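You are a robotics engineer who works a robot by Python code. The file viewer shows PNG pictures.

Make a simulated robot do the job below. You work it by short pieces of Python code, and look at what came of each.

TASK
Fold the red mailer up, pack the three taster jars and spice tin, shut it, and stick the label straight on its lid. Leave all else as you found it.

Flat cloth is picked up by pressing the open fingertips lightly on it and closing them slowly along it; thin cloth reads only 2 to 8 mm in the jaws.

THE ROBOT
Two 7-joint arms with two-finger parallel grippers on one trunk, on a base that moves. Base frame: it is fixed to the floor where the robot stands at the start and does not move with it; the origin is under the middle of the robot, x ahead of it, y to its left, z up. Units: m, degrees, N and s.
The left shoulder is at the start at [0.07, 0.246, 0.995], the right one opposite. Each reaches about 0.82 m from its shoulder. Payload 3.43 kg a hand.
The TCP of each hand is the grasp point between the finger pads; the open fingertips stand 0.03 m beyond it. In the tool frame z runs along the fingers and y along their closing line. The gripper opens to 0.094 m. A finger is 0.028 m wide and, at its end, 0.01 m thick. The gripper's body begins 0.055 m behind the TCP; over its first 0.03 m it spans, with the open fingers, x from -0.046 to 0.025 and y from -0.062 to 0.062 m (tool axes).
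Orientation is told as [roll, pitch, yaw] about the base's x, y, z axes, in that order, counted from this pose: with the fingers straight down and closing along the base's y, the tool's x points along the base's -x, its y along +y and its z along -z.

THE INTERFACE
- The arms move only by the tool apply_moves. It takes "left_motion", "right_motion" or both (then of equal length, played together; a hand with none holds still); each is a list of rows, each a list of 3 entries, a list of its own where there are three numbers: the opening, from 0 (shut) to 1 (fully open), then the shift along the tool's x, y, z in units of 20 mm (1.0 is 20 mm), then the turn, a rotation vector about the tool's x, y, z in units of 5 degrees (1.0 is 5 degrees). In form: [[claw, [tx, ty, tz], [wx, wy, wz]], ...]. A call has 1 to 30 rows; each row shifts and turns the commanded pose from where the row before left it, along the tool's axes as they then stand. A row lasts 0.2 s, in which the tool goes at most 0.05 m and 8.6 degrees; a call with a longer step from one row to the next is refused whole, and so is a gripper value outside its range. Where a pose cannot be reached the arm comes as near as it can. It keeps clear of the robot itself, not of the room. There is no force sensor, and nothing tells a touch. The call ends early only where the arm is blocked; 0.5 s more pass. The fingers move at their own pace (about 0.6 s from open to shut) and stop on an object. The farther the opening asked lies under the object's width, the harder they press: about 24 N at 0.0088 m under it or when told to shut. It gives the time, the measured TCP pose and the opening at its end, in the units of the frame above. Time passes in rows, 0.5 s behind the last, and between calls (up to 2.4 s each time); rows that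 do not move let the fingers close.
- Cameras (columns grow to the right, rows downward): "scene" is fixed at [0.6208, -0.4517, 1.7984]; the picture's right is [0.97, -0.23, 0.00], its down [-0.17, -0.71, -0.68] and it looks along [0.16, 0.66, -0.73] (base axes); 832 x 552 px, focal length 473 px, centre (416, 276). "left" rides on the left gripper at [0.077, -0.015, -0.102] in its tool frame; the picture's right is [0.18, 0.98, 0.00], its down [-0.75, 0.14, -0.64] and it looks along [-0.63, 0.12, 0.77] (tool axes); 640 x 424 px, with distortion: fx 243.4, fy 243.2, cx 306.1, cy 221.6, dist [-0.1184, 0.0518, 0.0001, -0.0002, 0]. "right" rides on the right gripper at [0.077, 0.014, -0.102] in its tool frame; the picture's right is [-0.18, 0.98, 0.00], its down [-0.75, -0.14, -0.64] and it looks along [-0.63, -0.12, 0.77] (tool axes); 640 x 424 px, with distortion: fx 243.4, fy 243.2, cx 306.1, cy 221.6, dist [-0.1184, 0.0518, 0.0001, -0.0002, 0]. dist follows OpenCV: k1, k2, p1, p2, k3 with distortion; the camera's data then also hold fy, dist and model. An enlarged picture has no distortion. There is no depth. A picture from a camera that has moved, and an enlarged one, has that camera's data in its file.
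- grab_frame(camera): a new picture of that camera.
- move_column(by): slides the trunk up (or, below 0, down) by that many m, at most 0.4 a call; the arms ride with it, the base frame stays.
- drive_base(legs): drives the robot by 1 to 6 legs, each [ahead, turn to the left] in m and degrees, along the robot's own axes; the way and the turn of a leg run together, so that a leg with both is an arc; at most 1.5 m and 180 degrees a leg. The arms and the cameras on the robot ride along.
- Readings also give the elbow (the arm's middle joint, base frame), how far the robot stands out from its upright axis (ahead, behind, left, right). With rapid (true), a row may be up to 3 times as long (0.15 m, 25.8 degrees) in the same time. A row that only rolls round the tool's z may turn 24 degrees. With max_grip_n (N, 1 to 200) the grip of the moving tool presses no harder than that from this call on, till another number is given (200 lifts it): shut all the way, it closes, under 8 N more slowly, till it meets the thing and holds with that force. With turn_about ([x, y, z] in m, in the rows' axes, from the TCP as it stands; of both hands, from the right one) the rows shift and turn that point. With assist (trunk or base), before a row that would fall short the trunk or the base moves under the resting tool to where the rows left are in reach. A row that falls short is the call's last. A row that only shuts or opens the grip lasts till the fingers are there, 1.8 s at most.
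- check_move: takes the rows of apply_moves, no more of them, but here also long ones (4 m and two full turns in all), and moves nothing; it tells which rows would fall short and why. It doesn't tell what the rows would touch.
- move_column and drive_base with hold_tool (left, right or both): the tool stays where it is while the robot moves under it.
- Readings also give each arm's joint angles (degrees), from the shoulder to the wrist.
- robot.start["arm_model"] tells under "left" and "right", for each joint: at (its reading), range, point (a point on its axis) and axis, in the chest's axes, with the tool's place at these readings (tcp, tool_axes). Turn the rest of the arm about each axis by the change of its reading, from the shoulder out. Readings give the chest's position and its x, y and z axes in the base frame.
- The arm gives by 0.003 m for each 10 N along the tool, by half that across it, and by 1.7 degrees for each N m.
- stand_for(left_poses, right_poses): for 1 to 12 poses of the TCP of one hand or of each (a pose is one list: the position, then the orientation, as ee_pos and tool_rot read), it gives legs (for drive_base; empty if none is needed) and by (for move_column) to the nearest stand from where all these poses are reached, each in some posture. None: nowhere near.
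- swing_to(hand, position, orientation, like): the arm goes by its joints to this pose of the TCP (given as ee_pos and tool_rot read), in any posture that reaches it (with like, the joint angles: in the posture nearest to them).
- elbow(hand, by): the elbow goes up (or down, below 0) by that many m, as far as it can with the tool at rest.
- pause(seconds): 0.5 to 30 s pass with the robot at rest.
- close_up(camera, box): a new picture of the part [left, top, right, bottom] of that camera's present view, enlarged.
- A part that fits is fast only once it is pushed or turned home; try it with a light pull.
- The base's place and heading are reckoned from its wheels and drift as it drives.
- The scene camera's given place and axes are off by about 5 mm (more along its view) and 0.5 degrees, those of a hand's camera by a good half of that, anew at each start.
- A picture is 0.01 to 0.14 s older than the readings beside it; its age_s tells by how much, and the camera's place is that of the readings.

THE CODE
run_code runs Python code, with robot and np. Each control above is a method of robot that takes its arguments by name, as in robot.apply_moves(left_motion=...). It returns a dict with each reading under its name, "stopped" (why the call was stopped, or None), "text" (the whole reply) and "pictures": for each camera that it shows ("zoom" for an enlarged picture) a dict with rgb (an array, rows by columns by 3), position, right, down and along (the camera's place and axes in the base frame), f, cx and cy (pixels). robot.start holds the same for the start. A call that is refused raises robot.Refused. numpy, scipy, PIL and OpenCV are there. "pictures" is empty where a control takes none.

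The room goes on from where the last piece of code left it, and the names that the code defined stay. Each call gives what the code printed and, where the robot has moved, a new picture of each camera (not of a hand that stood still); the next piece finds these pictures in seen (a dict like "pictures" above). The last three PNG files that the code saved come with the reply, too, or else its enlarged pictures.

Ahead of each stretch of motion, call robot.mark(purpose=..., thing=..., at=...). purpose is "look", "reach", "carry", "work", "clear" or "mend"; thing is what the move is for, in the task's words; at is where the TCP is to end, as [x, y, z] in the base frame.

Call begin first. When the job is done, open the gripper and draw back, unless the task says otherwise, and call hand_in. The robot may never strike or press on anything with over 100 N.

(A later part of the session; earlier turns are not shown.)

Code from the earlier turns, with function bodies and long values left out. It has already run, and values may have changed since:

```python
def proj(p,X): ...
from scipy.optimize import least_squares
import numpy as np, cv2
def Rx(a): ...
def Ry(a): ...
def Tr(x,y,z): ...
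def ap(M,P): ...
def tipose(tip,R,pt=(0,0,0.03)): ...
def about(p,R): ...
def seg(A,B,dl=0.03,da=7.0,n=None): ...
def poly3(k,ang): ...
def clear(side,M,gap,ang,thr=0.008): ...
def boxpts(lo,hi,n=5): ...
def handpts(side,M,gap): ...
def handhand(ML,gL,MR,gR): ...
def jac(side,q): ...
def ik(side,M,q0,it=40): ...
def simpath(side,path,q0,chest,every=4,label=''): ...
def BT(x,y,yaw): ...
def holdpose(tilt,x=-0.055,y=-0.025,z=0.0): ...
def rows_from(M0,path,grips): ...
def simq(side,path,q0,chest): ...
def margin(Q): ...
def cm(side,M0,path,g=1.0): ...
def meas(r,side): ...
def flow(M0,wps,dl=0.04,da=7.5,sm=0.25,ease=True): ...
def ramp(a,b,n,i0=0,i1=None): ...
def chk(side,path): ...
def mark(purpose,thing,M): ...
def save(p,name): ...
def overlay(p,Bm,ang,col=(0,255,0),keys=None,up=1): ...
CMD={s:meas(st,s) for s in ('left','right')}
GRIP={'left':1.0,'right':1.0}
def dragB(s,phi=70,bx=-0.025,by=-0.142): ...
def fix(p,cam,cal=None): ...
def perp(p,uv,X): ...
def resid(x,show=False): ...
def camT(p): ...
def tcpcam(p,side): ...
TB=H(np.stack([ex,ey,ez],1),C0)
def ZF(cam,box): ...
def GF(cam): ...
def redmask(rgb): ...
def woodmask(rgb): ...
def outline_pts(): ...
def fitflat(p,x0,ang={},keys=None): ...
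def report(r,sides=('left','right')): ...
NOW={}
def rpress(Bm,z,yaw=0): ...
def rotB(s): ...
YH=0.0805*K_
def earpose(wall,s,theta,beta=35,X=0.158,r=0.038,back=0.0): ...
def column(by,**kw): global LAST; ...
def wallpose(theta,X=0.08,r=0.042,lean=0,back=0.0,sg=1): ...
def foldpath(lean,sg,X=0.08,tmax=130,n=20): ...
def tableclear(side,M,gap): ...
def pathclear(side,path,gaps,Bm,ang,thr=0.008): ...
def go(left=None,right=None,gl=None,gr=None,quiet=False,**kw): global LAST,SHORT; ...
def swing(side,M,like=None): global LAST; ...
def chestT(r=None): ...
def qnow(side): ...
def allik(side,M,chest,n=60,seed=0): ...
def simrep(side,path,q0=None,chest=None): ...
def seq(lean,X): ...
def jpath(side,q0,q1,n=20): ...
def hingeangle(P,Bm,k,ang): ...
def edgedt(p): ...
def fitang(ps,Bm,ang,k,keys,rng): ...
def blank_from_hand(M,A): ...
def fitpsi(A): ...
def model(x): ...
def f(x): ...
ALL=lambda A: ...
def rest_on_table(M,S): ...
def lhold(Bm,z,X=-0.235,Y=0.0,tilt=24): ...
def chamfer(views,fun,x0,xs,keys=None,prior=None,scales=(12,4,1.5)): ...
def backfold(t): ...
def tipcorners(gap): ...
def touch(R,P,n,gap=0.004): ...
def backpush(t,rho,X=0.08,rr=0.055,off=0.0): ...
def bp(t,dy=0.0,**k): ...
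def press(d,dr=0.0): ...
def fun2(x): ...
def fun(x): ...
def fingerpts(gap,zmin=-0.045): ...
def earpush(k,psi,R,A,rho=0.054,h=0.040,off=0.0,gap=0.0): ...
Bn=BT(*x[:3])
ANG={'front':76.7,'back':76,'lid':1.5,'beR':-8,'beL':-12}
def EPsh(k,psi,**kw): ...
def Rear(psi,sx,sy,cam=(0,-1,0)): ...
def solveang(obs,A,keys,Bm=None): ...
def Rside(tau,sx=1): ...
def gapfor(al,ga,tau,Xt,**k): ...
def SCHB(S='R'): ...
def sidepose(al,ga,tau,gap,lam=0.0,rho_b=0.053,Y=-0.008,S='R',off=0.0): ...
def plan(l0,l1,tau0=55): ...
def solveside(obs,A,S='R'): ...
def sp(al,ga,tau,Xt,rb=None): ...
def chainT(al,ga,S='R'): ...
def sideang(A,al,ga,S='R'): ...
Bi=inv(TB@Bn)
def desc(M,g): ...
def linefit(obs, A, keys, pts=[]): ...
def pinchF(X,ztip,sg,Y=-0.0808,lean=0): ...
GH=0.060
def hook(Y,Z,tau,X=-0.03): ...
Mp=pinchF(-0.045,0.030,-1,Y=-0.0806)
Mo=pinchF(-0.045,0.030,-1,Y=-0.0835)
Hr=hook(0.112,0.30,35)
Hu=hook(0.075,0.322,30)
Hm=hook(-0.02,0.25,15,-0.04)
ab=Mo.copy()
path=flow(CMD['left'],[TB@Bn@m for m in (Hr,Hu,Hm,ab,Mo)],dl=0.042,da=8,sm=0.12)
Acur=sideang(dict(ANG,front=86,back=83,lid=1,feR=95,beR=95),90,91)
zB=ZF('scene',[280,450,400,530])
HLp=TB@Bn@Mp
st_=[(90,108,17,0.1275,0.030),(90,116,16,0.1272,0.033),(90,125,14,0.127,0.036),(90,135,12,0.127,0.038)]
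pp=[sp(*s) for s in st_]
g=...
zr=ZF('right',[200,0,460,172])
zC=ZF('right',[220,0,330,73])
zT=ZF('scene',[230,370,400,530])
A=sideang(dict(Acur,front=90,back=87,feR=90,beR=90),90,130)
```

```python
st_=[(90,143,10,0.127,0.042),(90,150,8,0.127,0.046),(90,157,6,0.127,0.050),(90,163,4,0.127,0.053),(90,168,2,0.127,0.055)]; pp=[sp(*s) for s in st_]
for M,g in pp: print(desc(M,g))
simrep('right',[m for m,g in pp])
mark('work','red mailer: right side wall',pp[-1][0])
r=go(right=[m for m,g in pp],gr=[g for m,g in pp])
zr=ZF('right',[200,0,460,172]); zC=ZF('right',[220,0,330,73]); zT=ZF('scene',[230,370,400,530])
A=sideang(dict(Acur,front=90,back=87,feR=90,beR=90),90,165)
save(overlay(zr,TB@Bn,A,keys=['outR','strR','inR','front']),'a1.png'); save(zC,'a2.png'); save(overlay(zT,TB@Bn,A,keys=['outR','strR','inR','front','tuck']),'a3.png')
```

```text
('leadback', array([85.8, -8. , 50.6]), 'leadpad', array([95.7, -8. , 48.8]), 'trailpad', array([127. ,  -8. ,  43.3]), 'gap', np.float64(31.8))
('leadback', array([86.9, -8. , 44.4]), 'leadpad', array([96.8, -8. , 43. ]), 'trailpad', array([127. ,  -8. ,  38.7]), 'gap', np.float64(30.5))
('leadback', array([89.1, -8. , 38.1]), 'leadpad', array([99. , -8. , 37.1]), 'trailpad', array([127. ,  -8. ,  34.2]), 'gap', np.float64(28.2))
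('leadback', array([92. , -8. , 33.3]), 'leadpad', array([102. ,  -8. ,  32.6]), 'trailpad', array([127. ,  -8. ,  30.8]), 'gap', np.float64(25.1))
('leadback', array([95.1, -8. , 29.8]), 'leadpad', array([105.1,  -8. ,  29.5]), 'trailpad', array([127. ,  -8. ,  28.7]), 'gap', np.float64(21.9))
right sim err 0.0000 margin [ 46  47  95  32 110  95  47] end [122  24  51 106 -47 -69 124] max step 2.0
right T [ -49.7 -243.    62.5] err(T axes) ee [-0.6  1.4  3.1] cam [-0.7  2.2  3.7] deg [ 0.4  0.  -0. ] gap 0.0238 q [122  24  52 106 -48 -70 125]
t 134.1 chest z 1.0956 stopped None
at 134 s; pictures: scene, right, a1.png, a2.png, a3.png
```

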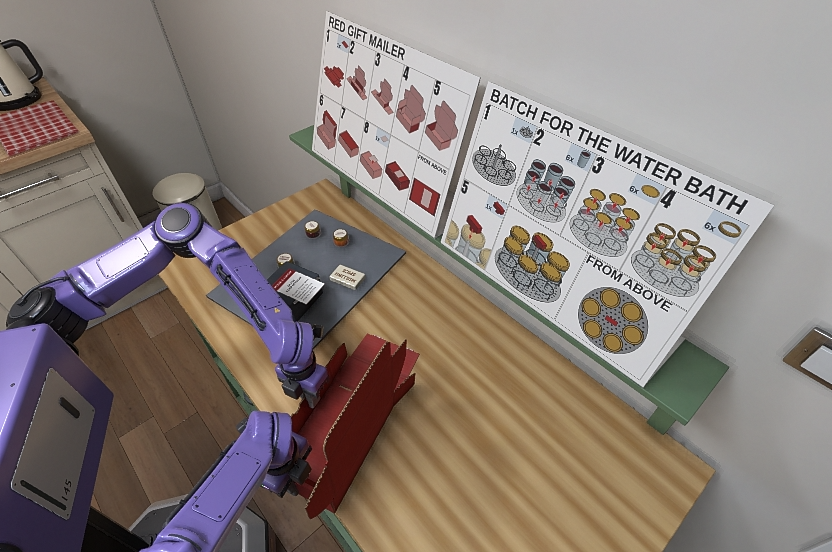

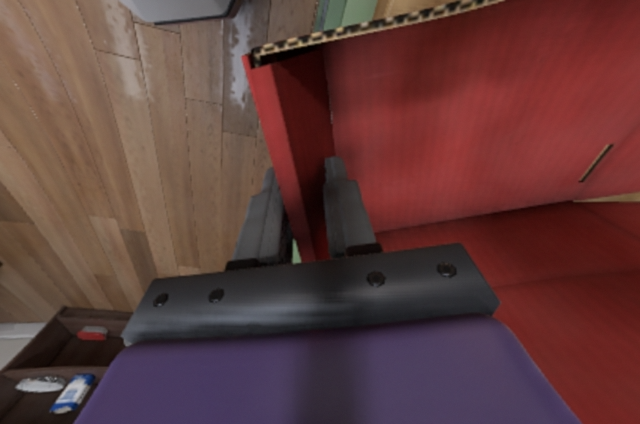

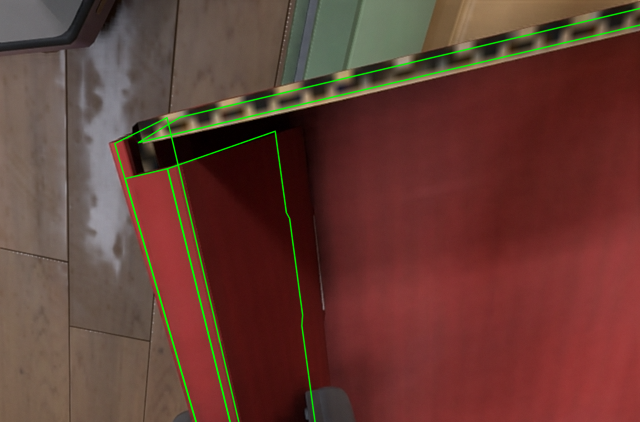

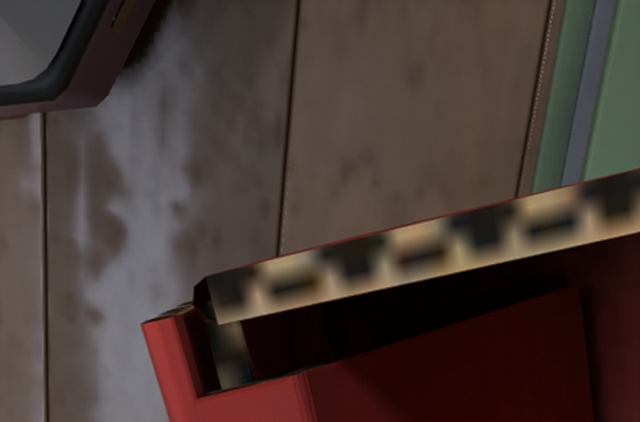

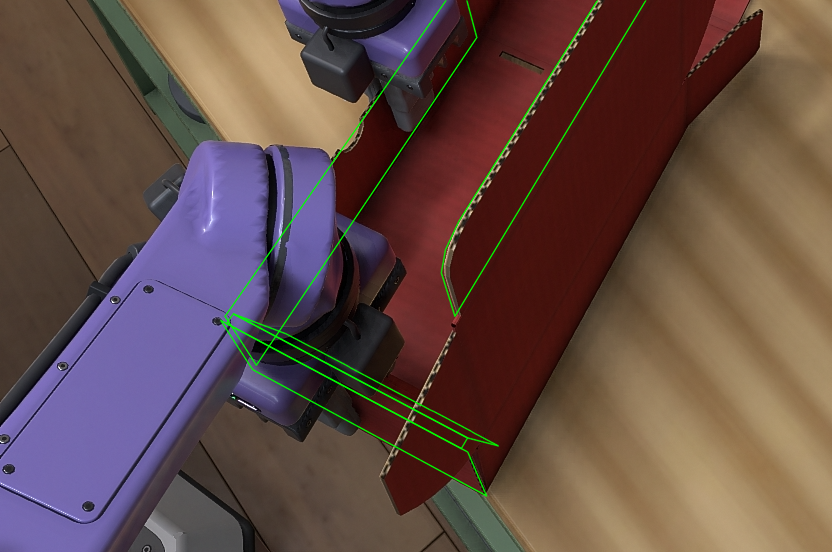

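```python
def wallR(Xc,z,tau=0,Y=-0.008,sx=1): return tipose((sx*Xc,Y,z),Rside(tau,sx))
seq=[(0.1172,0.029,1.5,0.0190),(0.1184,0.029,1,0.0160),(0.1193,0.029,0.5,0.0130),(0.1197,0.029,0,0.009),(0.1197,0.029,0,0.0),(0.1197,0.029,0,0.0)]
path=[TB@Bn@wallR(*s[:3]) for s in seq]; g=[s[3]/0.094 for s in seq]
mark('work','red mailer: press the right inner wall out',path[-1])
r=go(right=path,gr=g)
zr=ZF('right',[200,0,460,172]); zC=ZF('right',[230,30,380,130]); zT=ZF('scene',[230,370,400,530])
A=sideang(dict(Acur,front=90,back=87,feR=90,beR=90),90,180)
save(overlay(zr,TB@Bn,A,keys=['outR','strR','inR','front']),'a1.png'); save(zC,'a2.png'); save(overlay(zT,TB@Bn,A,keys=['outR','strR','inR','front','tuck']),'a3.png'); print(r['text'])
```

```text
right T [ -48.9 -243.4   62.7] err(T axes) ee [-0.6  3.   3.1] cam [-1.1  4.4  4.1] deg [ 2.   0.7 -0.1] gap 0.0226 q [122  24  52 106 -47 -70 125]
t 135.4 chest z 1.0955 stopped None
time: 135.4
left_ee_pos: [0.5073, 0.0961, 0.8824]
left_tool_rot: [0.2, 0.1, -129.3]
left_finger_gap: 0.0075
left_joint angles: [105.9, 30.1, 67.3, 96.2, -51.6, -88.4, -41.7]
left_elbow: [0.3271, 0.3688, 1.1549]
right_ee_pos: [0.4629, -0.0745, 0.8841]
right_tool_rot: [2.1, 0.0, -39.2]
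right_finger_gap: 0.0226
right_joint angles: [121.8, 24.0, 51.7, 106.4, -47.2, -69.6, 124.9]
right_elbow: [0.3143, -0.3442, 1.2269]
right joints allow a turn about the tool's z of: [100.0, -340.0]
trunk travel left (down, up): [-0.675, 0.165]
robot x, y, heading: [-0.0003, 0.0012, 0.0]
stands out: [0.565, 0.272, 0.443, 0.415]
chest position: [-0.0013, 0.0006, 1.0955]
chest axes: [[1.0, 0.0001, 0.0004], [-0.0001, 1.0, -0.0003], [-0.0004, 0.0003, 1.0]]
at 135 s; pictures: scene, a1.png, a2.png, a3.png
```

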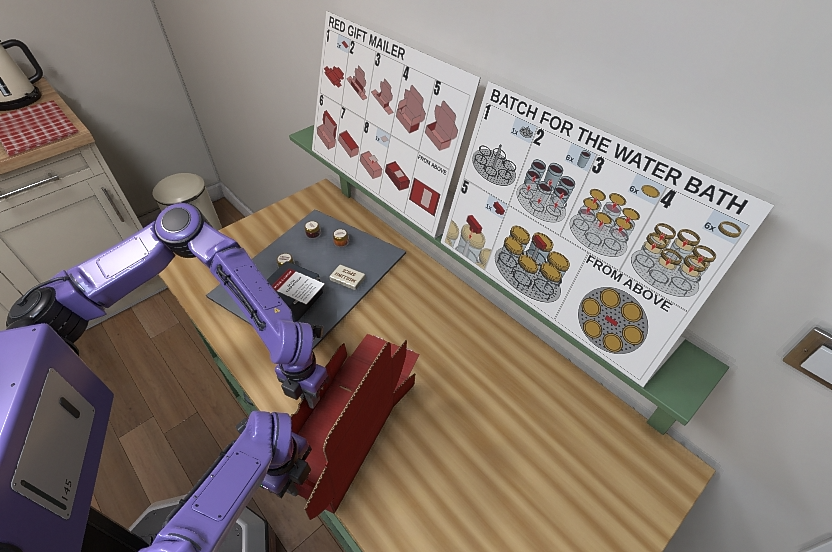

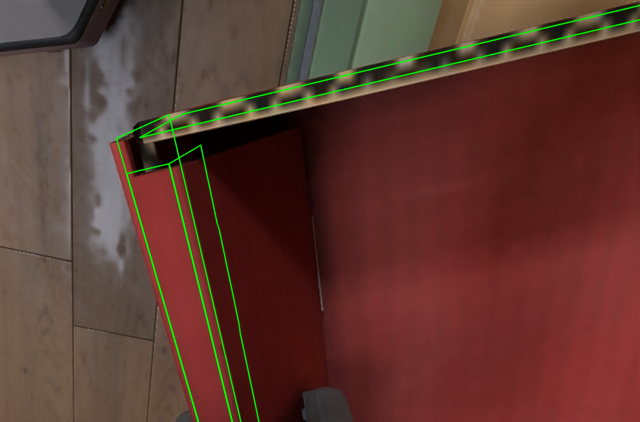

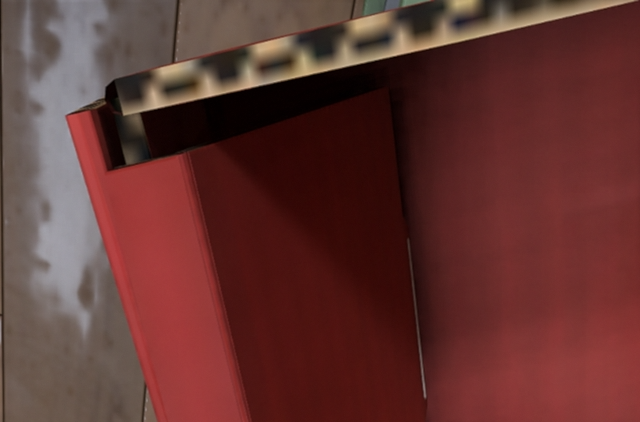

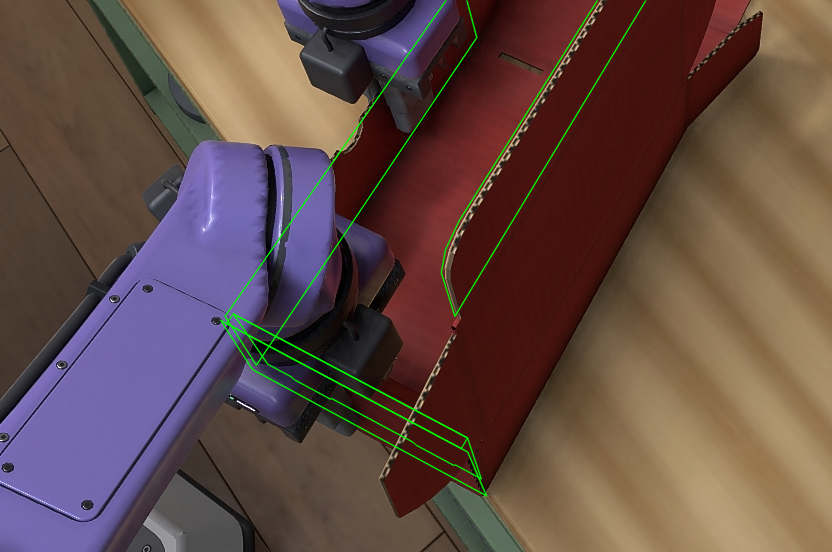

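```python
z1=ZF('right',[235,35,315,88]); z2=ZF('right',[290,30,400,180]); z3=ZF('scene',[280,455,350,515])
def bright(p,g=2.5,gam=0.7): return (np.clip((p['rgb']/255.*g),0,1)**gam*255).astype(np.uint8)
save(bright(z1,1.6),'a1.png'); save(bright(z2,2),'a2.png'); save(bright(z3,2),'a3.png')
```

```text
at 135 s; pictures: a1.png, a2.png, a3.png
```

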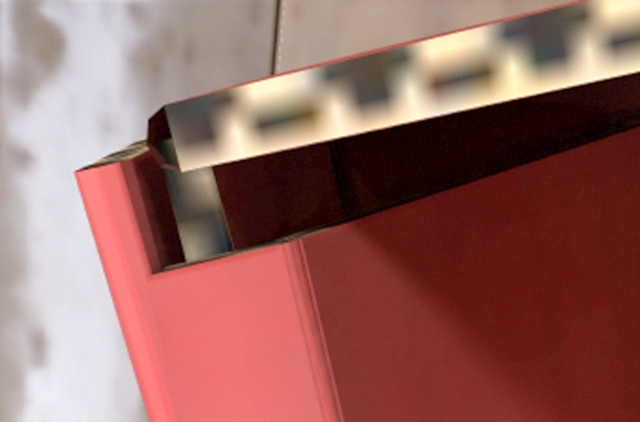

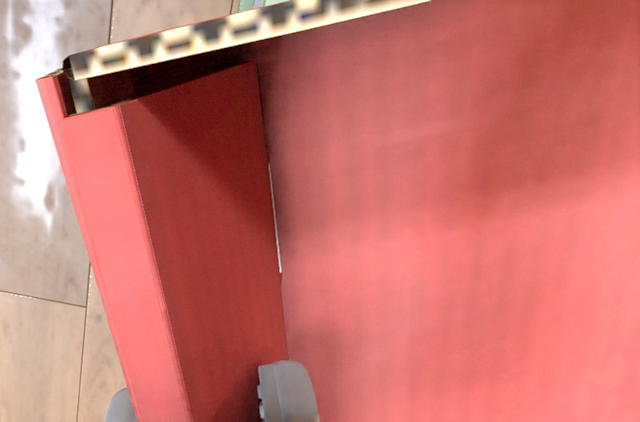

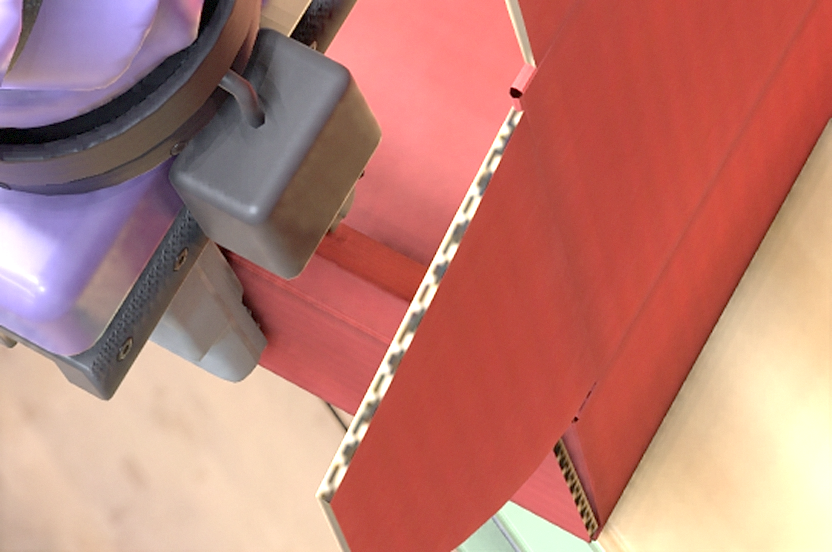

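```python
def chain(al,g1,g2,e,W=5.94,H1=73.2):
    # 2D chain with hinge line e (mm) below the inner face; returns transforms
    def hr(x,a): return about((x/1000,0,-e/1000),Ry(-a))
    T1=hr(122.67,al); T2=T1@hr(122.67+H1,g1); T3=T2@hr(122.67+H1+W,g2); return T1,T2,T3
def fitc(e,th=2.3,verbose=True,fixg1=None):
    def f(v):
        al,g1,g2,dx,dy,dz,fr=v[:7]
        if fixg1 is not None: g1=fixg1
        T1,T2,T3=chain(al,g1,g2,e); D=TB@Bn@Tr(dx/1000,dy/1000,dz/1000)
        Tf=about((0,-YH,-e/1000),Rx(-fr))
        o=[(z1,T1,(195.88,-80.1,-th),(77,171),3),(z1,T2,(195.88,-76.2,-th),(150,272),5),(z1,T2,(201.82,-76.2,-th),(283,240),3),(z1,T3,(201.82,-76.2,-th),(303,237),3),
           (z2,T3,(273.05,-73.2,-th),(256,62),1.5),(z1,Tf,(119.7,-152.35,0),(182,171),3),(z1,Tf,(119.7,-152.35,-th),(166,106),3)]
        r=[(proj(p,ap(D@T,np.array(P)/1000))[0]-uv)/s for p,T,P,uv,s in o]
        return np.r_[np.concatenate(r),dx/1.5,dy/1.5,dz/1.5,(al-90)/1.5,(fr-90)/1.5]
    s=least_squares(f,[90,100,60,0,0,0,90]); v=s.x.copy()
    if fixg1 is not None: v[1]=fixg1
    T1,T2,T3=chain(*v[:3],e)
    print('e',e,'v',np.round(v,1),'cost',round(s.cost,1),'tab',np.round(ap(T3,(0.276,0,0))*1000,1),'res',np.round(f(s.x)[:14],1))
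for e in (0,1.15):
    for th in (2.0,2.3,2.6): fitc(e*th/2.3,th)
print(np.round(ap(Bi,z1['position'])*1000,1))
```

```text
e 0.0 v [ 90.2 116.6  44.9  -0.2   0.6  -1.3  90. ] cost 14.1 tab [93.9  0.   0.1] res [-2.   2.4  2.   0.4 -0.1  0.   1.1 -1.6 -0.4 -2.4 -0.2 -1.4  0.2  1.3]
e 0.0 v [ 90.2 118.8  42.5   0.1   0.7  -3.3  90.1] cost 23.6 tab [93.7  0.  -0. ] res [-3.2  3.2  2.9  0.1  0.1 -0.2  1.6 -2.  -0.4 -2.4  0.2 -0.2 -0.1  0.2]
e 0.0 v [ 90.2 120.1  41.    0.4   0.9  -5.5  90.2] cost 41.2 tab [93.4  0.  -0. ] res [-4.4  4.1  3.7 -0.1  0.2 -0.5  2.2 -2.4 -0.4 -2.4  0.5  0.9 -0.4 -0.9]
e 1.0 v [ 90.2 102.3  59.8  -0.9   0.3   4.2  89.4] cost 16.1 tab [95.   0.  -0.1] res [ 3.2 -0.6 -1.3  1.  -0.8  0.9 -1.5 -0.  -0.5 -2.3 -0.1 -0.9  0.   0.9]
e 1.15 v [ 90.2 103.5  58.4  -0.7   0.3   3.1  89.4] cost 11.0 tab [95.   0.  -0.3] res [ 2.6 -0.1 -0.9  0.9 -1.   0.7 -1.  -0.4 -0.5 -2.3  0.3  0.5 -0.3 -0.4]
e 1.3 v [ 90.2 104.7  57.1  -0.5   0.4   1.9  89.3] cost 11.1 tab [95.   0.  -0.6] res [ 2.1  0.5 -0.5  0.7 -1.1  0.6 -0.6 -0.7 -0.5 -2.3  0.6  1.8 -0.6 -1.7]
[106.1 -82.6 162.4]
at 135 s; pictures: none, as the robot has not moved
```

```python
def anch(g,tau,z,Xt=0.127,sx=1,Y=-0.008):
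    return tipose((sx*Xt,Y,z),Rside(tau,sx),(0,-sx*g/2,0.03))
slide=[(0.0240,0,0.029,0.0235),(0.0275,0,0.022,0.0265),(0.0305,0,0.015,0.0293),(0.0330,0,0.008,0.0315)]
sq=[(0.031,3,0.008,0.025),(0.028,5.5,0.008,0.021),(0.025,6,0.008,0.018),(0.022,6,0.008,0.015),(0.019,5.5,0.008,0.012),(0.0165,4,0.008,0.009),(0.0145,2,0.008,0.005),(0.0135,0,0.008,0.0)]
path=[TB@Bn@anch(*s[:3]) for s in slide]; g=[s[3]/0.094 for s in slide]
for m,s in zip(path,slide): print(desc(m,s[0]/0.094))
simrep('right',path+[TB@Bn@anch(*s[:3]) for s in sq])
print(clear('right',anch(0.033,0,0.008),0.033,sideang(dict(Acur,back=87,front=90),90,160),0.01))
mark('work','red mailer: press the right inner wall out',path[-1])
r=go(right=path,gr=g)
path=[TB@Bn@anch(*s[:3]) for s in sq[:4]]; g=[s[3]/0.094 for s in sq[:4]]
r=go(right=path,gr=g)
zr=ZF('right',[200,0,460,172]); save(bright(zr,1.6),'a1.png')
```

```text
('leadback', array([93., -8., 29.]), 'leadpad', array([103.,  -8.,  29.]), 'trailpad', array([127.,  -8.,  29.]), 'gap', 24.0)
('leadback', array([89.5, -8. , 22. ]), 'leadpad', array([99.5, -8. , 22. ]), 'trailpad', array([127.,  -8.,  22.]), 'gap', 27.5)
('leadback', array([86.5, -8. , 15. ]), 'leadpad', array([96.5, -8. , 15. ]), 'trailpad', array([127.,  -8.,  15.]), 'gap', 30.5)
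('leadback', array([84., -8.,  8.]), 'leadpad', array([94., -8.,  8.]), 'trailpad', array([127.,  -8.,   8.]), 'gap', 33.0)
right sim err 0.0002 margin [ 49  44  95  35 109  92  47] end [119  22  50 105 -48 -69 125] max step 4.0
[('tip+', 'base', np.float64(8.0)), ('tip-', 'base', np.float64(9.1)), ('tip-', 'outR', np.float64(4.3)), ('fin-', 'outR', np.float64(4.3)), ('fin-', 'strR', np.float64(4.3)), ('tip+', 'inR', np.float64(-0.5)), ('fin+', 'inR', np.float64(9.4))]
right T [ -51.5 -238.7   39.6] err(T axes) ee [-0.1 -0.1  2.4] cam [0.  0.3 1. ] deg [ 0.2 -0.3 -0.2] gap 0.0328 q [119  20  50 103 -47 -69 124]
t 137.0 chest z 1.0955 stopped None
right T [ -48.  -243.6   40.2] err(T axes) ee [-0.   2.6  1.2] cam [0.5 3.7 1.1] deg [ 0.2 -0.3  0. ] gap 0.0204 q [120  26  50 109 -55 -62 125]
t 138.1 chest z 1.0953 stopped None
at 138 s; pictures: scene, right, a1.png
```

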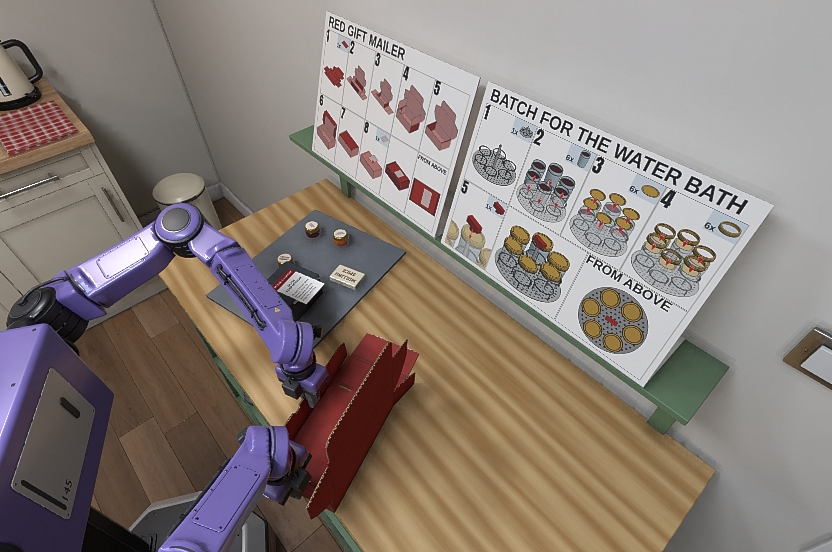

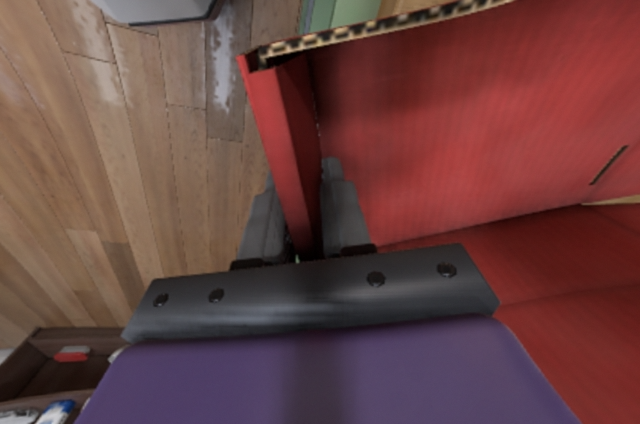

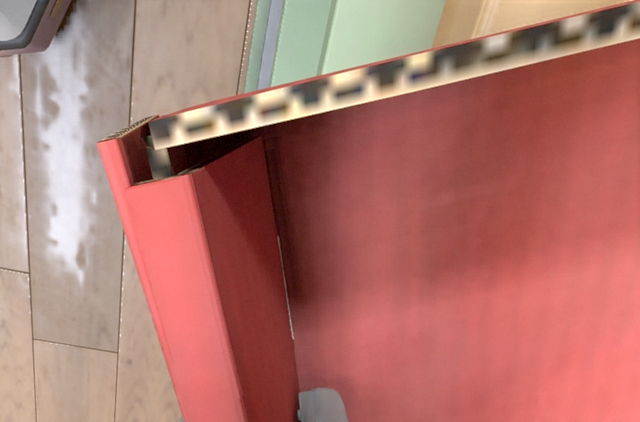

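```python
sq2=[(0.018,5,0.008,0.011),(0.016,4,0.008,0.008),(0.0145,2,0.008,0.004),(0.0135,0,0.008,0.0),(0.0135,0,0.008,0.0)]
path=[TB@Bn@anch(*s[:3],Xt=0.1262) for s in sq2]; g=[s[3]/0.094 for s in sq2]
mark('work','red mailer: press the right inner wall out',path[-1])
r=go(right=path,gr=g)
zr=ZF('right',[200,0,460,172]); save(bright(zr,1.6),'a1.png'); z2=ZF('right',[230,40,380,180]); save(bright(z2,2.2),'a2.png'); z3=ZF('scene',[270,445,360,525]); save(bright(z3,1.6),'a3.png')
```

```text
right T [ -48.2 -244.5   40.6] err(T axes) ee [-0.2  1.5  2.6] cam [-0.   3.4  2.5] deg [ 1.4  0.6 -0.1] gap 0.0185 q [120  23  50 106 -49 -67 124]
t 139.2 chest z 1.0953 stopped None
at 139 s; pictures: scene, right, a1.png, a2.png, a3.png
```

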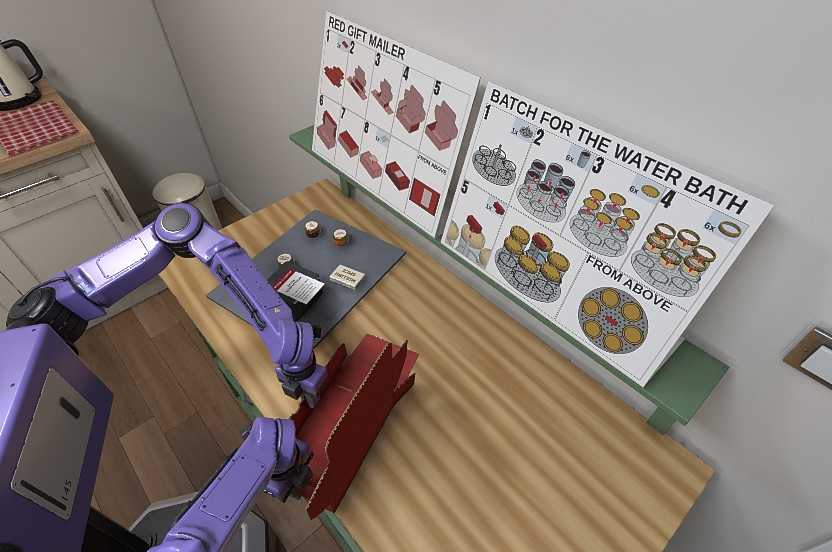

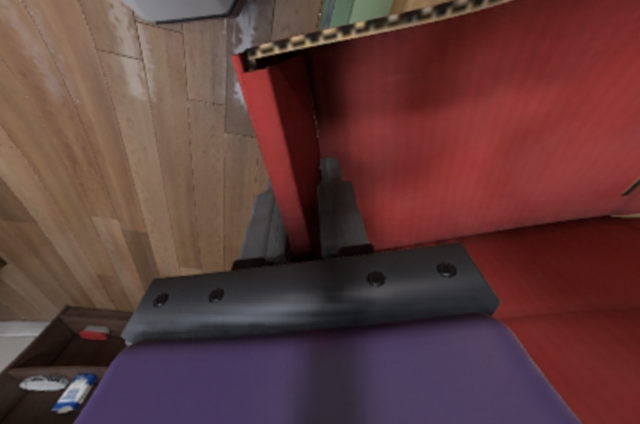

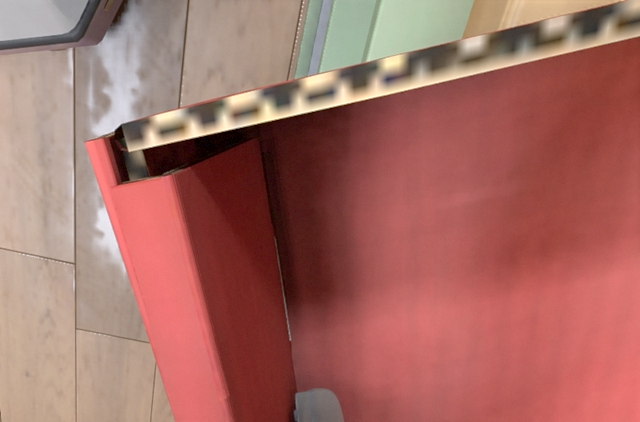

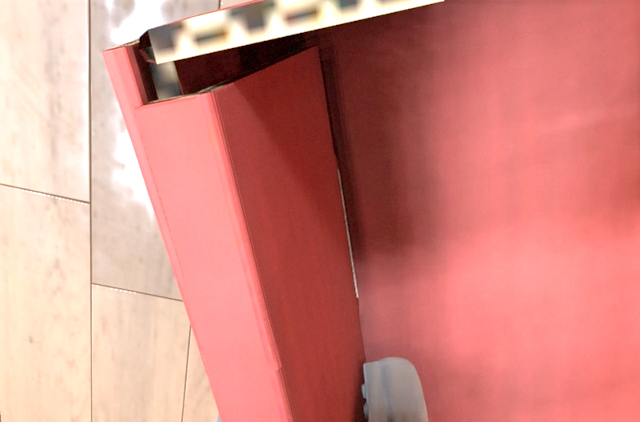

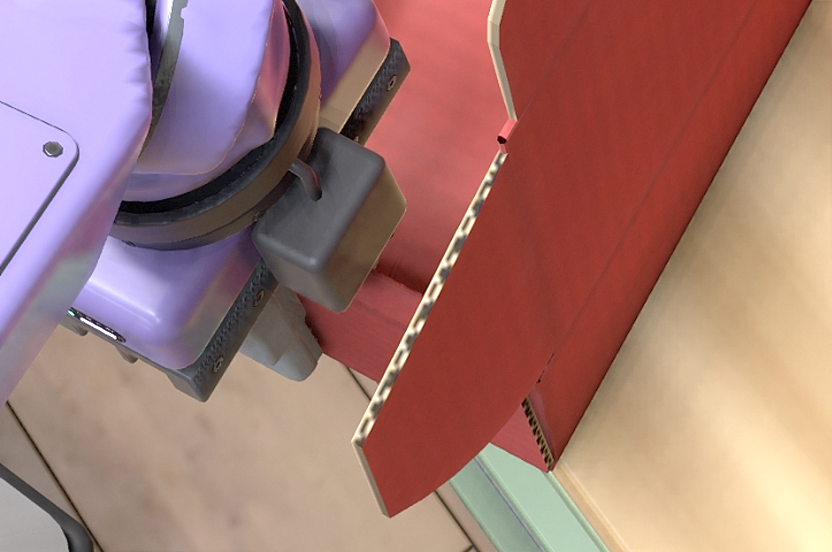

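```python
z1=ZF('right',[225,35,325,101]); z2=ZF('right',[280,45,350,165])
save(bright(z1,2.0),'a1.png'); save(bright(z2,3),'a2.png'); print(desc(NOW['right'],0.0185/0.094))
```

```text
('leadback', array([96.9, -7.1, 11.1]), 'leadpad', array([106.9,  -7.1,  10.8]), 'trailpad', array([125.4,  -7.1,  10.3]), 'gap', 18.5)
at 139 s; pictures: a1.png, a2.png
```

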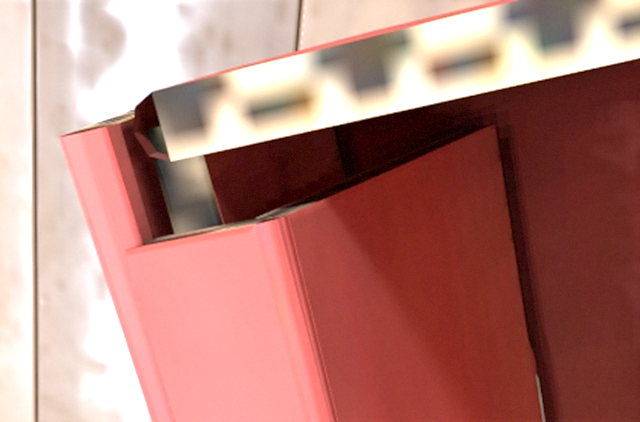

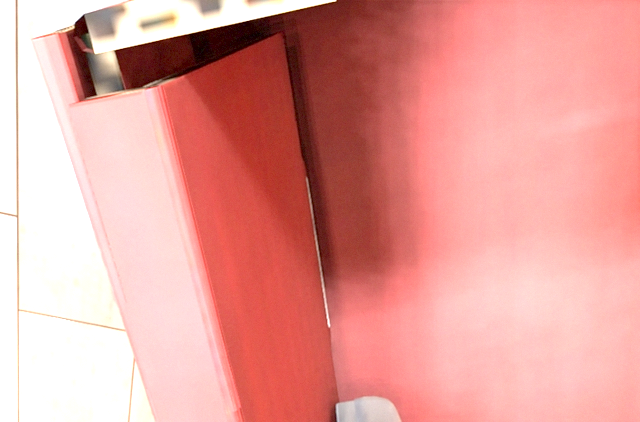

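```python
def fitc2(obs,e,th=2.3):
    def f(v):
        al,g1,g2,dx,dy,dz,fr=v[:7]
        T1,T2,T3=chain(al,g1,g2,e); D=TB@Bn@Tr(dx/1000,dy/1000,dz/1000)
        TT={'o':T1,'s':T2,'i':T3,'f':about((0,-YH,-e/1000),Rx(-fr))}
        r=[(proj(p,ap(D@TT[T],np.array((P[0],P[1],-th*P[2]))/1000))[0]-uv)/s for p,T,P,uv,s in obs]
        return np.r_[np.concatenate(r),dx/1.5,dy/1.5,dz/1.5,(al-90)/1.5,(fr-90)/1.5]
    s=least_squares(f,[90,100,60,0,0,0,90]); v=s.x.copy()
    T1,T2,T3=chain(*v[:3],e)
    print('e',e,'v',np.round(v,1),'cost',round(s.cost,1),'tab inner face',np.round(ap(T3,(0.276,0,0))*1000,1),'res',np.round(f(s.x)[:2*len(obs)],1))
obs=[(z1,'o',(195.88,-80.1,1),(61,137),3),(z1,'s',(195.88,-76.2,1),(128,248),5),(z1,'s',(201.82,-76.2,1),(258,223),3),(z1,'i',(201.82,-76.2,1),(290,215),3),(z1,'i',(273.05,-73.2,1),(496,126),2),(z1,'f',(119.7,-152.35,0),(171,160),3),(z1,'f',(119.7,-152.35,1),(153,93),3)]
for e,th in ((0,2.0),(0,2.3),(1.15,2.3),(1.25,2.5),(1.3,2.6)): fitc2(obs,e,th)
```

```text
e 0 v [90.3 85.  87.2 -0.3  0.2 -5.2 90.5] cost 38.3 tab inner face [106.7   0.    0.1] res [-1.9  3.8 -1.4  0.7 -1.9  0.   4.9 -2.7 -0.3 -1.8 -0.3 -1.7  0.3  1.6]
e 0 v [90.2 89.1 83.   0.2  0.3 -7.6 90.6] cost 56.8 tab inner face [106.5   0.   -0.3] res [-3.   5.1 -0.9  0.6 -1.8 -0.4  5.7 -3.4 -0.3 -1.8 -0.  -0.6  0.1  0.6]
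e 1.15 v [90.2 84.  88.2 -1.1 -0.1  0.6 89.9] cost 6.1 tab inner face [107.9   0.   -1.1] res [ 1.2  1.3 -1.7  1.  -0.   0.   0.1 -0.7 -0.4 -1.8  0.2  0.5 -0.3 -0.5]
e 1.25 v [90.2 84.4 87.8 -0.9 -0.  -0.2 89.8] cost 8.3 tab inner face [107.9   0.   -1.2] res [ 1.   1.8 -1.6  0.9 -0.4 -0.1  0.5 -0.9 -0.4 -1.8  0.5  1.4 -0.5 -1.3]
e 1.3 v [90.2 84.6 87.5 -0.9 -0.  -0.6 89.8] cost 10.2 tab inner face [107.9   0.   -1.3] res [ 0.9  2.  -1.5  0.8 -0.5 -0.1  0.7 -1.1 -0.4 -1.8  0.6  1.8 -0.6 -1.7]
at 139 s; pictures: none, as the robot has not moved
```

```python
def anch2(g,tau,z,Xt=0.1254,sx=1,Y=-0.008):
    M=anch(g,tau,z,Xt,sx,Y)
    if tau<0: M[0,3]+=sx*(0.073-z)*np.tan(np.radians(-tau))
    return M
sq=[(0.0225,-2,0.009,0.0235),(0.024,-4,0.008,0.0235),(0.023,-4,0.008,0.019),(0.021,-2.5,0.008,0.013),(0.018,-1,0.0085,0.008),(0.0155,0.5,0.009,0.003),(0.014,1.5,0.009,0.0),(0.013,0.7,0.009,0.0)]
path=[TB@Bn@anch2(*s[:3]) for s in sq]; g=[s[3]/0.094 for s in sq]
for m,s in zip(path,sq): print(desc(m,s[0]/0.094))
mark('work','red mailer: press the right inner wall out',path[-1])
r=go(right=path,gr=g)
z1=ZF('right',[225,35,325,101]); z2=ZF('right',[280,45,350,165])
save(bright(z1,2.0),'a1.png'); save(bright(z2,2.5),'a2.png'); print(desc(NOW['right'],r['right_finger_gap']/0.094))
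```

```text
('leadback', array([95.2, -8. ,  7.9]), 'leadpad', array([105.1,  -8. ,   8.2]), 'trailpad', array([127.6,  -8. ,   9. ]), 'gap', 22.5)
('leadback', array([96. , -8. ,  5.6]), 'leadpad', array([106. ,  -8. ,   6.3]), 'trailpad', array([129.9,  -8. ,   8. ]), 'gap', 24.0)
('leadback', array([97. , -8. ,  5.7]), 'leadpad', array([107. ,  -8. ,   6.4]), 'trailpad', array([129.9,  -8. ,   8. ]), 'gap', 23.0)
('leadback', array([97.3, -8. ,  6.6]), 'leadpad', array([107.3,  -8. ,   7.1]), 'trailpad', array([128.2,  -8. ,   8. ]), 'gap', 21.0)
('leadback', array([98.5, -8. ,  8. ]), 'leadpad', array([108.5,  -8. ,   8.2]), 'trailpad', array([126.5,  -8. ,   8.5]), 'gap', 18.0)
('leadback', array([99.9, -8. ,  9.2]), 'leadpad', array([109.9,  -8. ,   9.1]), 'trailpad', array([125.4,  -8. ,   9. ]), 'gap', 15.5)
('leadback', array([101.4,  -8. ,   9.6]), 'leadpad', array([111.4,  -8. ,   9.4]), 'trailpad', array([125.4,  -8. ,   9. ]), 'gap', 14.0)
('leadback', array([102.4,  -8. ,   9.3]), 'leadpad', array([112.4,  -8. ,   9.2]), 'trailpad', array([125.4,  -8. ,   9. ]), 'gap', 13.0)
right T [ -47.6 -246.4   39.3] err(T axes) ee [ 1.1 -0.6 -0.2] cam [0.2 1.3 0.4] deg [-0.6 -0.1 -0. ] gap 0.0129 q [120  22  50 105 -48 -69 125]
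t 142.0 chest z 1.0924 stopped None
('leadback', array([102.5,  -7.3,   9.3]), 'leadpad', array([112.5,  -7.3,   9.3]), 'trailpad', array([125.4,  -7.4,   9.2]), 'gap', 12.9)
at 142 s; pictures: scene, right, a1.png, a2.png
```

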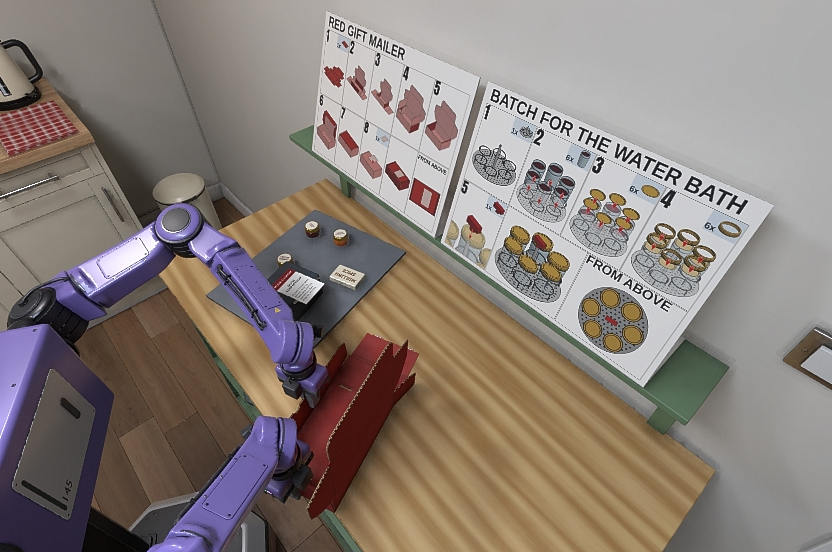

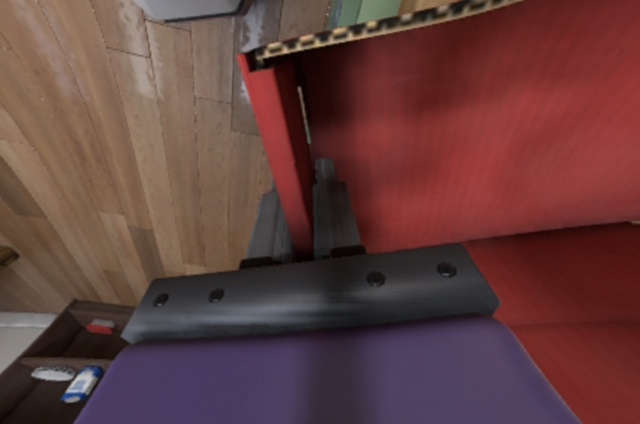

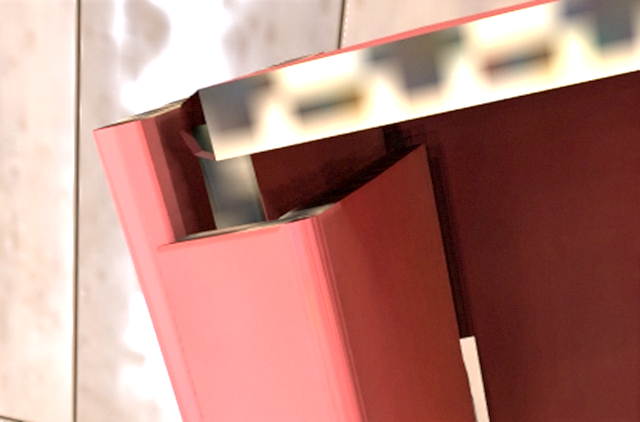

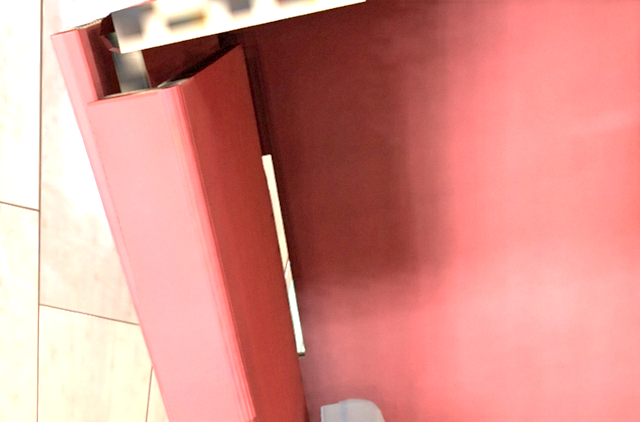

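```python
obs=[(z1,'o',(195.88,-80.1,1),(93,130),3),(z1,'s',(195.88,-76.2,1),(160,245),5),(z1,'s',(201.82,-76.2,1),(281,223),3),(z1,'i',(201.82,-76.2,1),(322,212),3),(z1,'i',(273.05,-73.2,1),(426,146),2),(z1,'f',(119.7,-152.35,0),(216,160),3),(z1,'f',(119.7,-152.35,1),(199,93),3)]
for e,th in ((1.1,2.2),(1.15,2.3),(1.25,2.5)): fitc2(obs,e,th)
z2=ZF('right',[285,75,335,155]); save(bright(z2,3),'a2.png'); print(r['text'])
zs=ZF('scene',[300,80,470,240]); save(zs,'a1.png')
```

```text
e 1.1 v [ 90.   75.5 104.2  -2.   -0.7   1.3  90.1] cost 9.4 tab inner face [117.7   0.   -0.6] res [ 1.7  1.  -2.4  0.8  0.6  0.  -0.6 -0.1 -0.5 -2.1  0.1  0.3 -0.2 -0.2]
e 1.15 v [ 90.   75.5 104.2  -2.   -0.7   0.9  90.1] cost 9.4 tab inner face [117.7   0.   -0.7] res [ 1.7  1.2 -2.3  0.8  0.4 -0.  -0.4 -0.2 -0.5 -2.1  0.2  0.7 -0.3 -0.7]
e 1.25 v [ 90.   75.7 104.   -1.8  -0.6   0.1  90.1] cost 11.3 tab inner face [117.8   0.   -0.8] res [ 1.6  1.7 -2.3  0.7 -0.  -0.1  0.1 -0.5 -0.5 -2.1  0.5  1.6 -0.5 -1.5]
time: 142.0
left_ee_pos: [0.5081, 0.0979, 0.883]
left_tool_rot: [0.1, 0.1, -129.3]
left_finger_gap: 0.0075
left_joint angles: [106.1, 30.2, 67.3, 96.1, -51.3, -88.8, -41.7]
left_elbow: [0.3271, 0.3688, 1.1549]
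right_ee_pos: [0.4608, -0.0774, 0.8609]
right_tool_rot: [0.2, 0.1, -39.1]
right_finger_gap: 0.0129
right_joint angles: [119.5, 22.4, 50.4, 105.1, -48.0, -69.0, 124.7]
right_elbow: [0.3205, -0.3358, 1.2138]
right joints allow a turn about the tool's z of: [100.0, -320.0]
trunk travel left (down, up): [-0.675, 0.165]
robot x, y, heading: [-0.0003, 0.0012, 0.0]
stands out: [0.566, 0.272, 0.443, 0.408]
chest position: [0.0005, 0.0006, 1.0924]
chest axes: [[1.0, 0.0, -0.0001], [0.0, 1.0, -0.0002], [0.0001, 0.0002, 1.0]]
at 142 s; pictures: a2.png, a1.png
```

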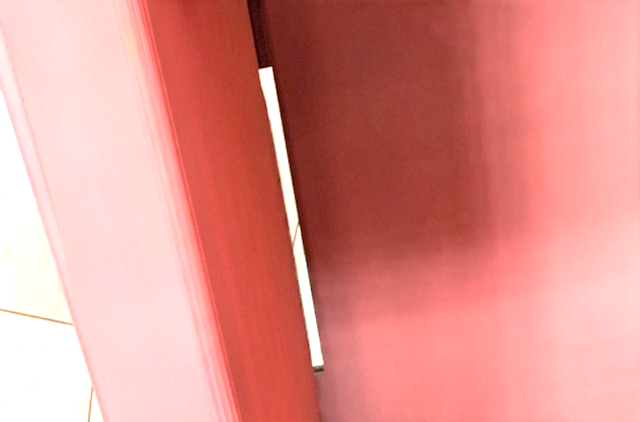

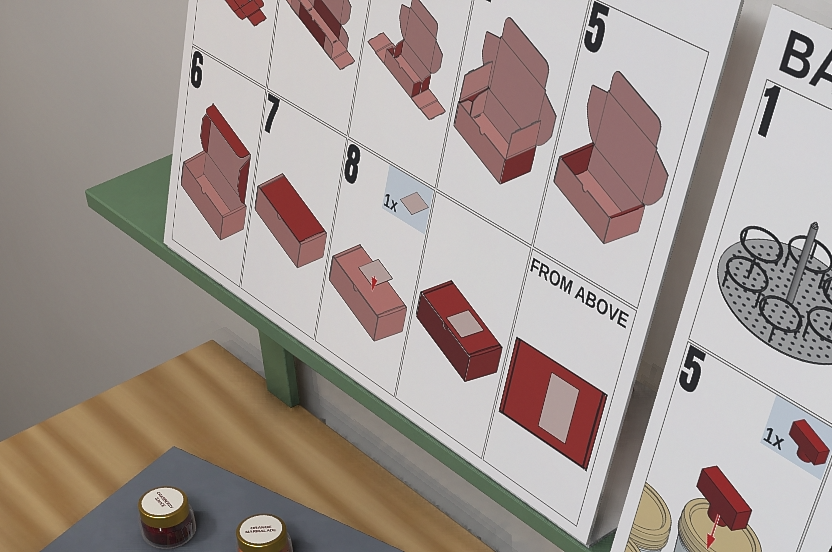

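```python
sq=[(0.013,0,0.009,0.0105),(0.013,0,0.009,0.0105),(0.013,-0.5,0.006,0.0100),(0.013,-1,0.003,0.0095),(0.013,-1,0.003,0.0095)]
path=[TB@Bn@anch2(*s[:3],Xt=0.1250) for s in sq]; g=[s[3]/0.094 for s in sq]
mark('work','red mailer: press the right tabs down into their slots',path[-1])
r=go(right=path,gr=g)
z1=ZF('right',[225,35,325,101]); z2=ZF('right',[285,75,335,155])
save(bright(z1,2.0),'a1.png'); save(bright(z2,2.0),'a2.png'); print(desc(NOW['right'],r['right_finger_gap']/0.094))
```

```text
right T [ -47.8 -245.6   37.5] err(T axes) ee [1.  0.5 5.4] cam [-0.   1.8  4.1] deg [ 0.4  0.2 -0.2] gap 0.0137 q [119  22  50 104 -47 -70 125]
t 143.4 chest z 1.0942 stopped None
('leadback', array([101.6,  -7.1,   7.3]), 'leadpad', array([111.6,  -7.1,   7.4]), 'trailpad', array([125.3,  -7.1,   7.6]), 'gap', 13.7)
at 143 s; pictures: scene, a1.png, a2.png
```

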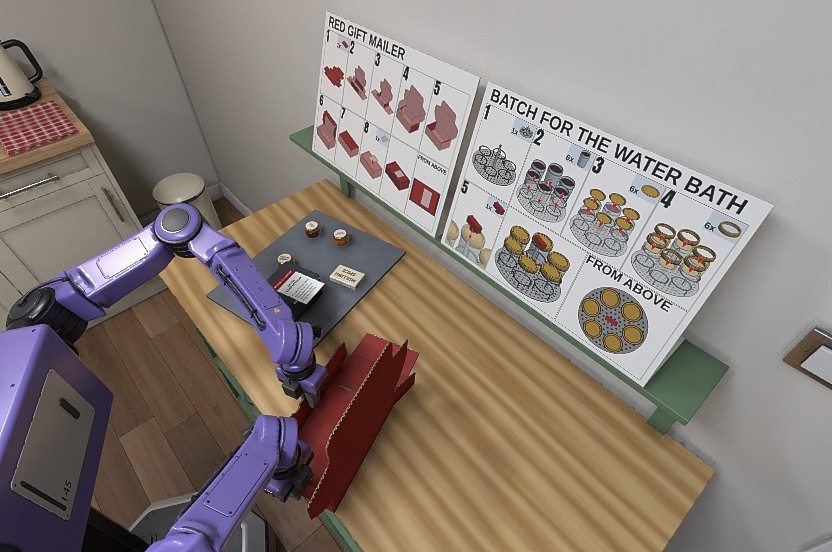

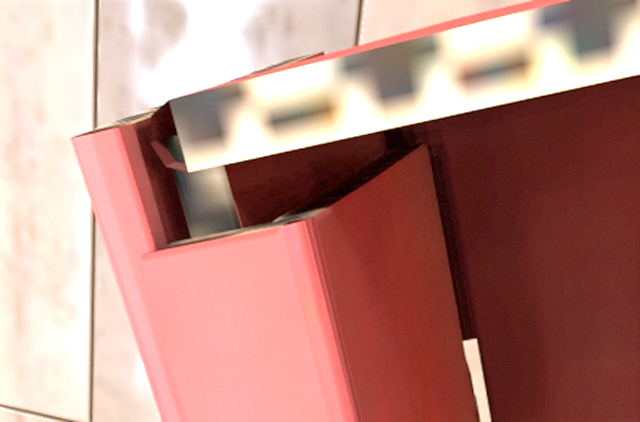

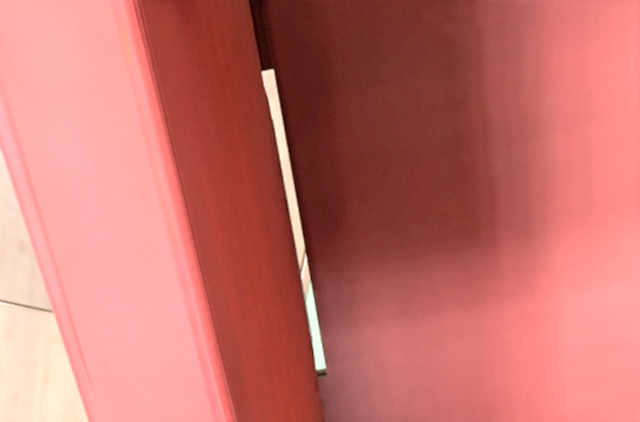

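```python
obs=[(z1,'o',(195.88,-80.1,1),(72,137),3),(z1,'s',(195.88,-76.2,1),(142,255),5),(z1,'s',(201.82,-76.2,1),(277,227),3),(z1,'i',(201.82,-76.2,1),(316,217),3),(z1,'i',(273.05,-73.2,1),(428,145),2),(z1,'f',(119.7,-152.35,0),(188,171),3),(z1,'f',(119.7,-152.35,1),(170,101),3)]
for e,th in ((1.15,2.3),): fitc2(obs,e,th)
```

```text
e 1.15 v [90.3 84.2 95.6 -2.5 -0.7  0.8 90.1] cost 8.8 tab inner face [117.7   0.   -1.6] res [ 1.5  1.1 -1.8  0.7  0.5  0.2 -0.6 -0.2 -0.5 -2.3  0.3  0.6 -0.4 -0.6]
at 143 s; pictures: none, as the robot has not moved
```

```python
Mw=TB@Bn@wallR(0.1180,0.009)
mark('work','red mailer: check that the right tabs hold',Mw)
r=go(right=[Mw,Mw],gr=[0.2,0.26])
z1=ZF('right',[215,35,315,101]); z2=ZF('right',[230,30,380,200])
save(bright(z1,2.0),'a1.png'); save(bright(z2,2.0),'a2.png'); print(desc(NOW['right'],r['right_finger_gap']/0.094))
```

```text
right T [ -48.6 -244.9   38.8] err(T axes) ee [ 0.5 -0.3  0. ] cam [-0.1  1.6 -0.3] deg [-0.2  0.1 -0. ] gap 0.0249 q [120  22  50 105 -47 -69 124]
t 144.8 chest z 1.0946 stopped None
('leadback', array([94.9, -7.6,  8.8]), 'leadpad', array([104.9,  -7.6,   8.8]), 'trailpad', array([129.8,  -7.7,   8.9]), 'gap', 24.9)
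at 145 s; pictures: scene, right, a1.png, a2.png
```

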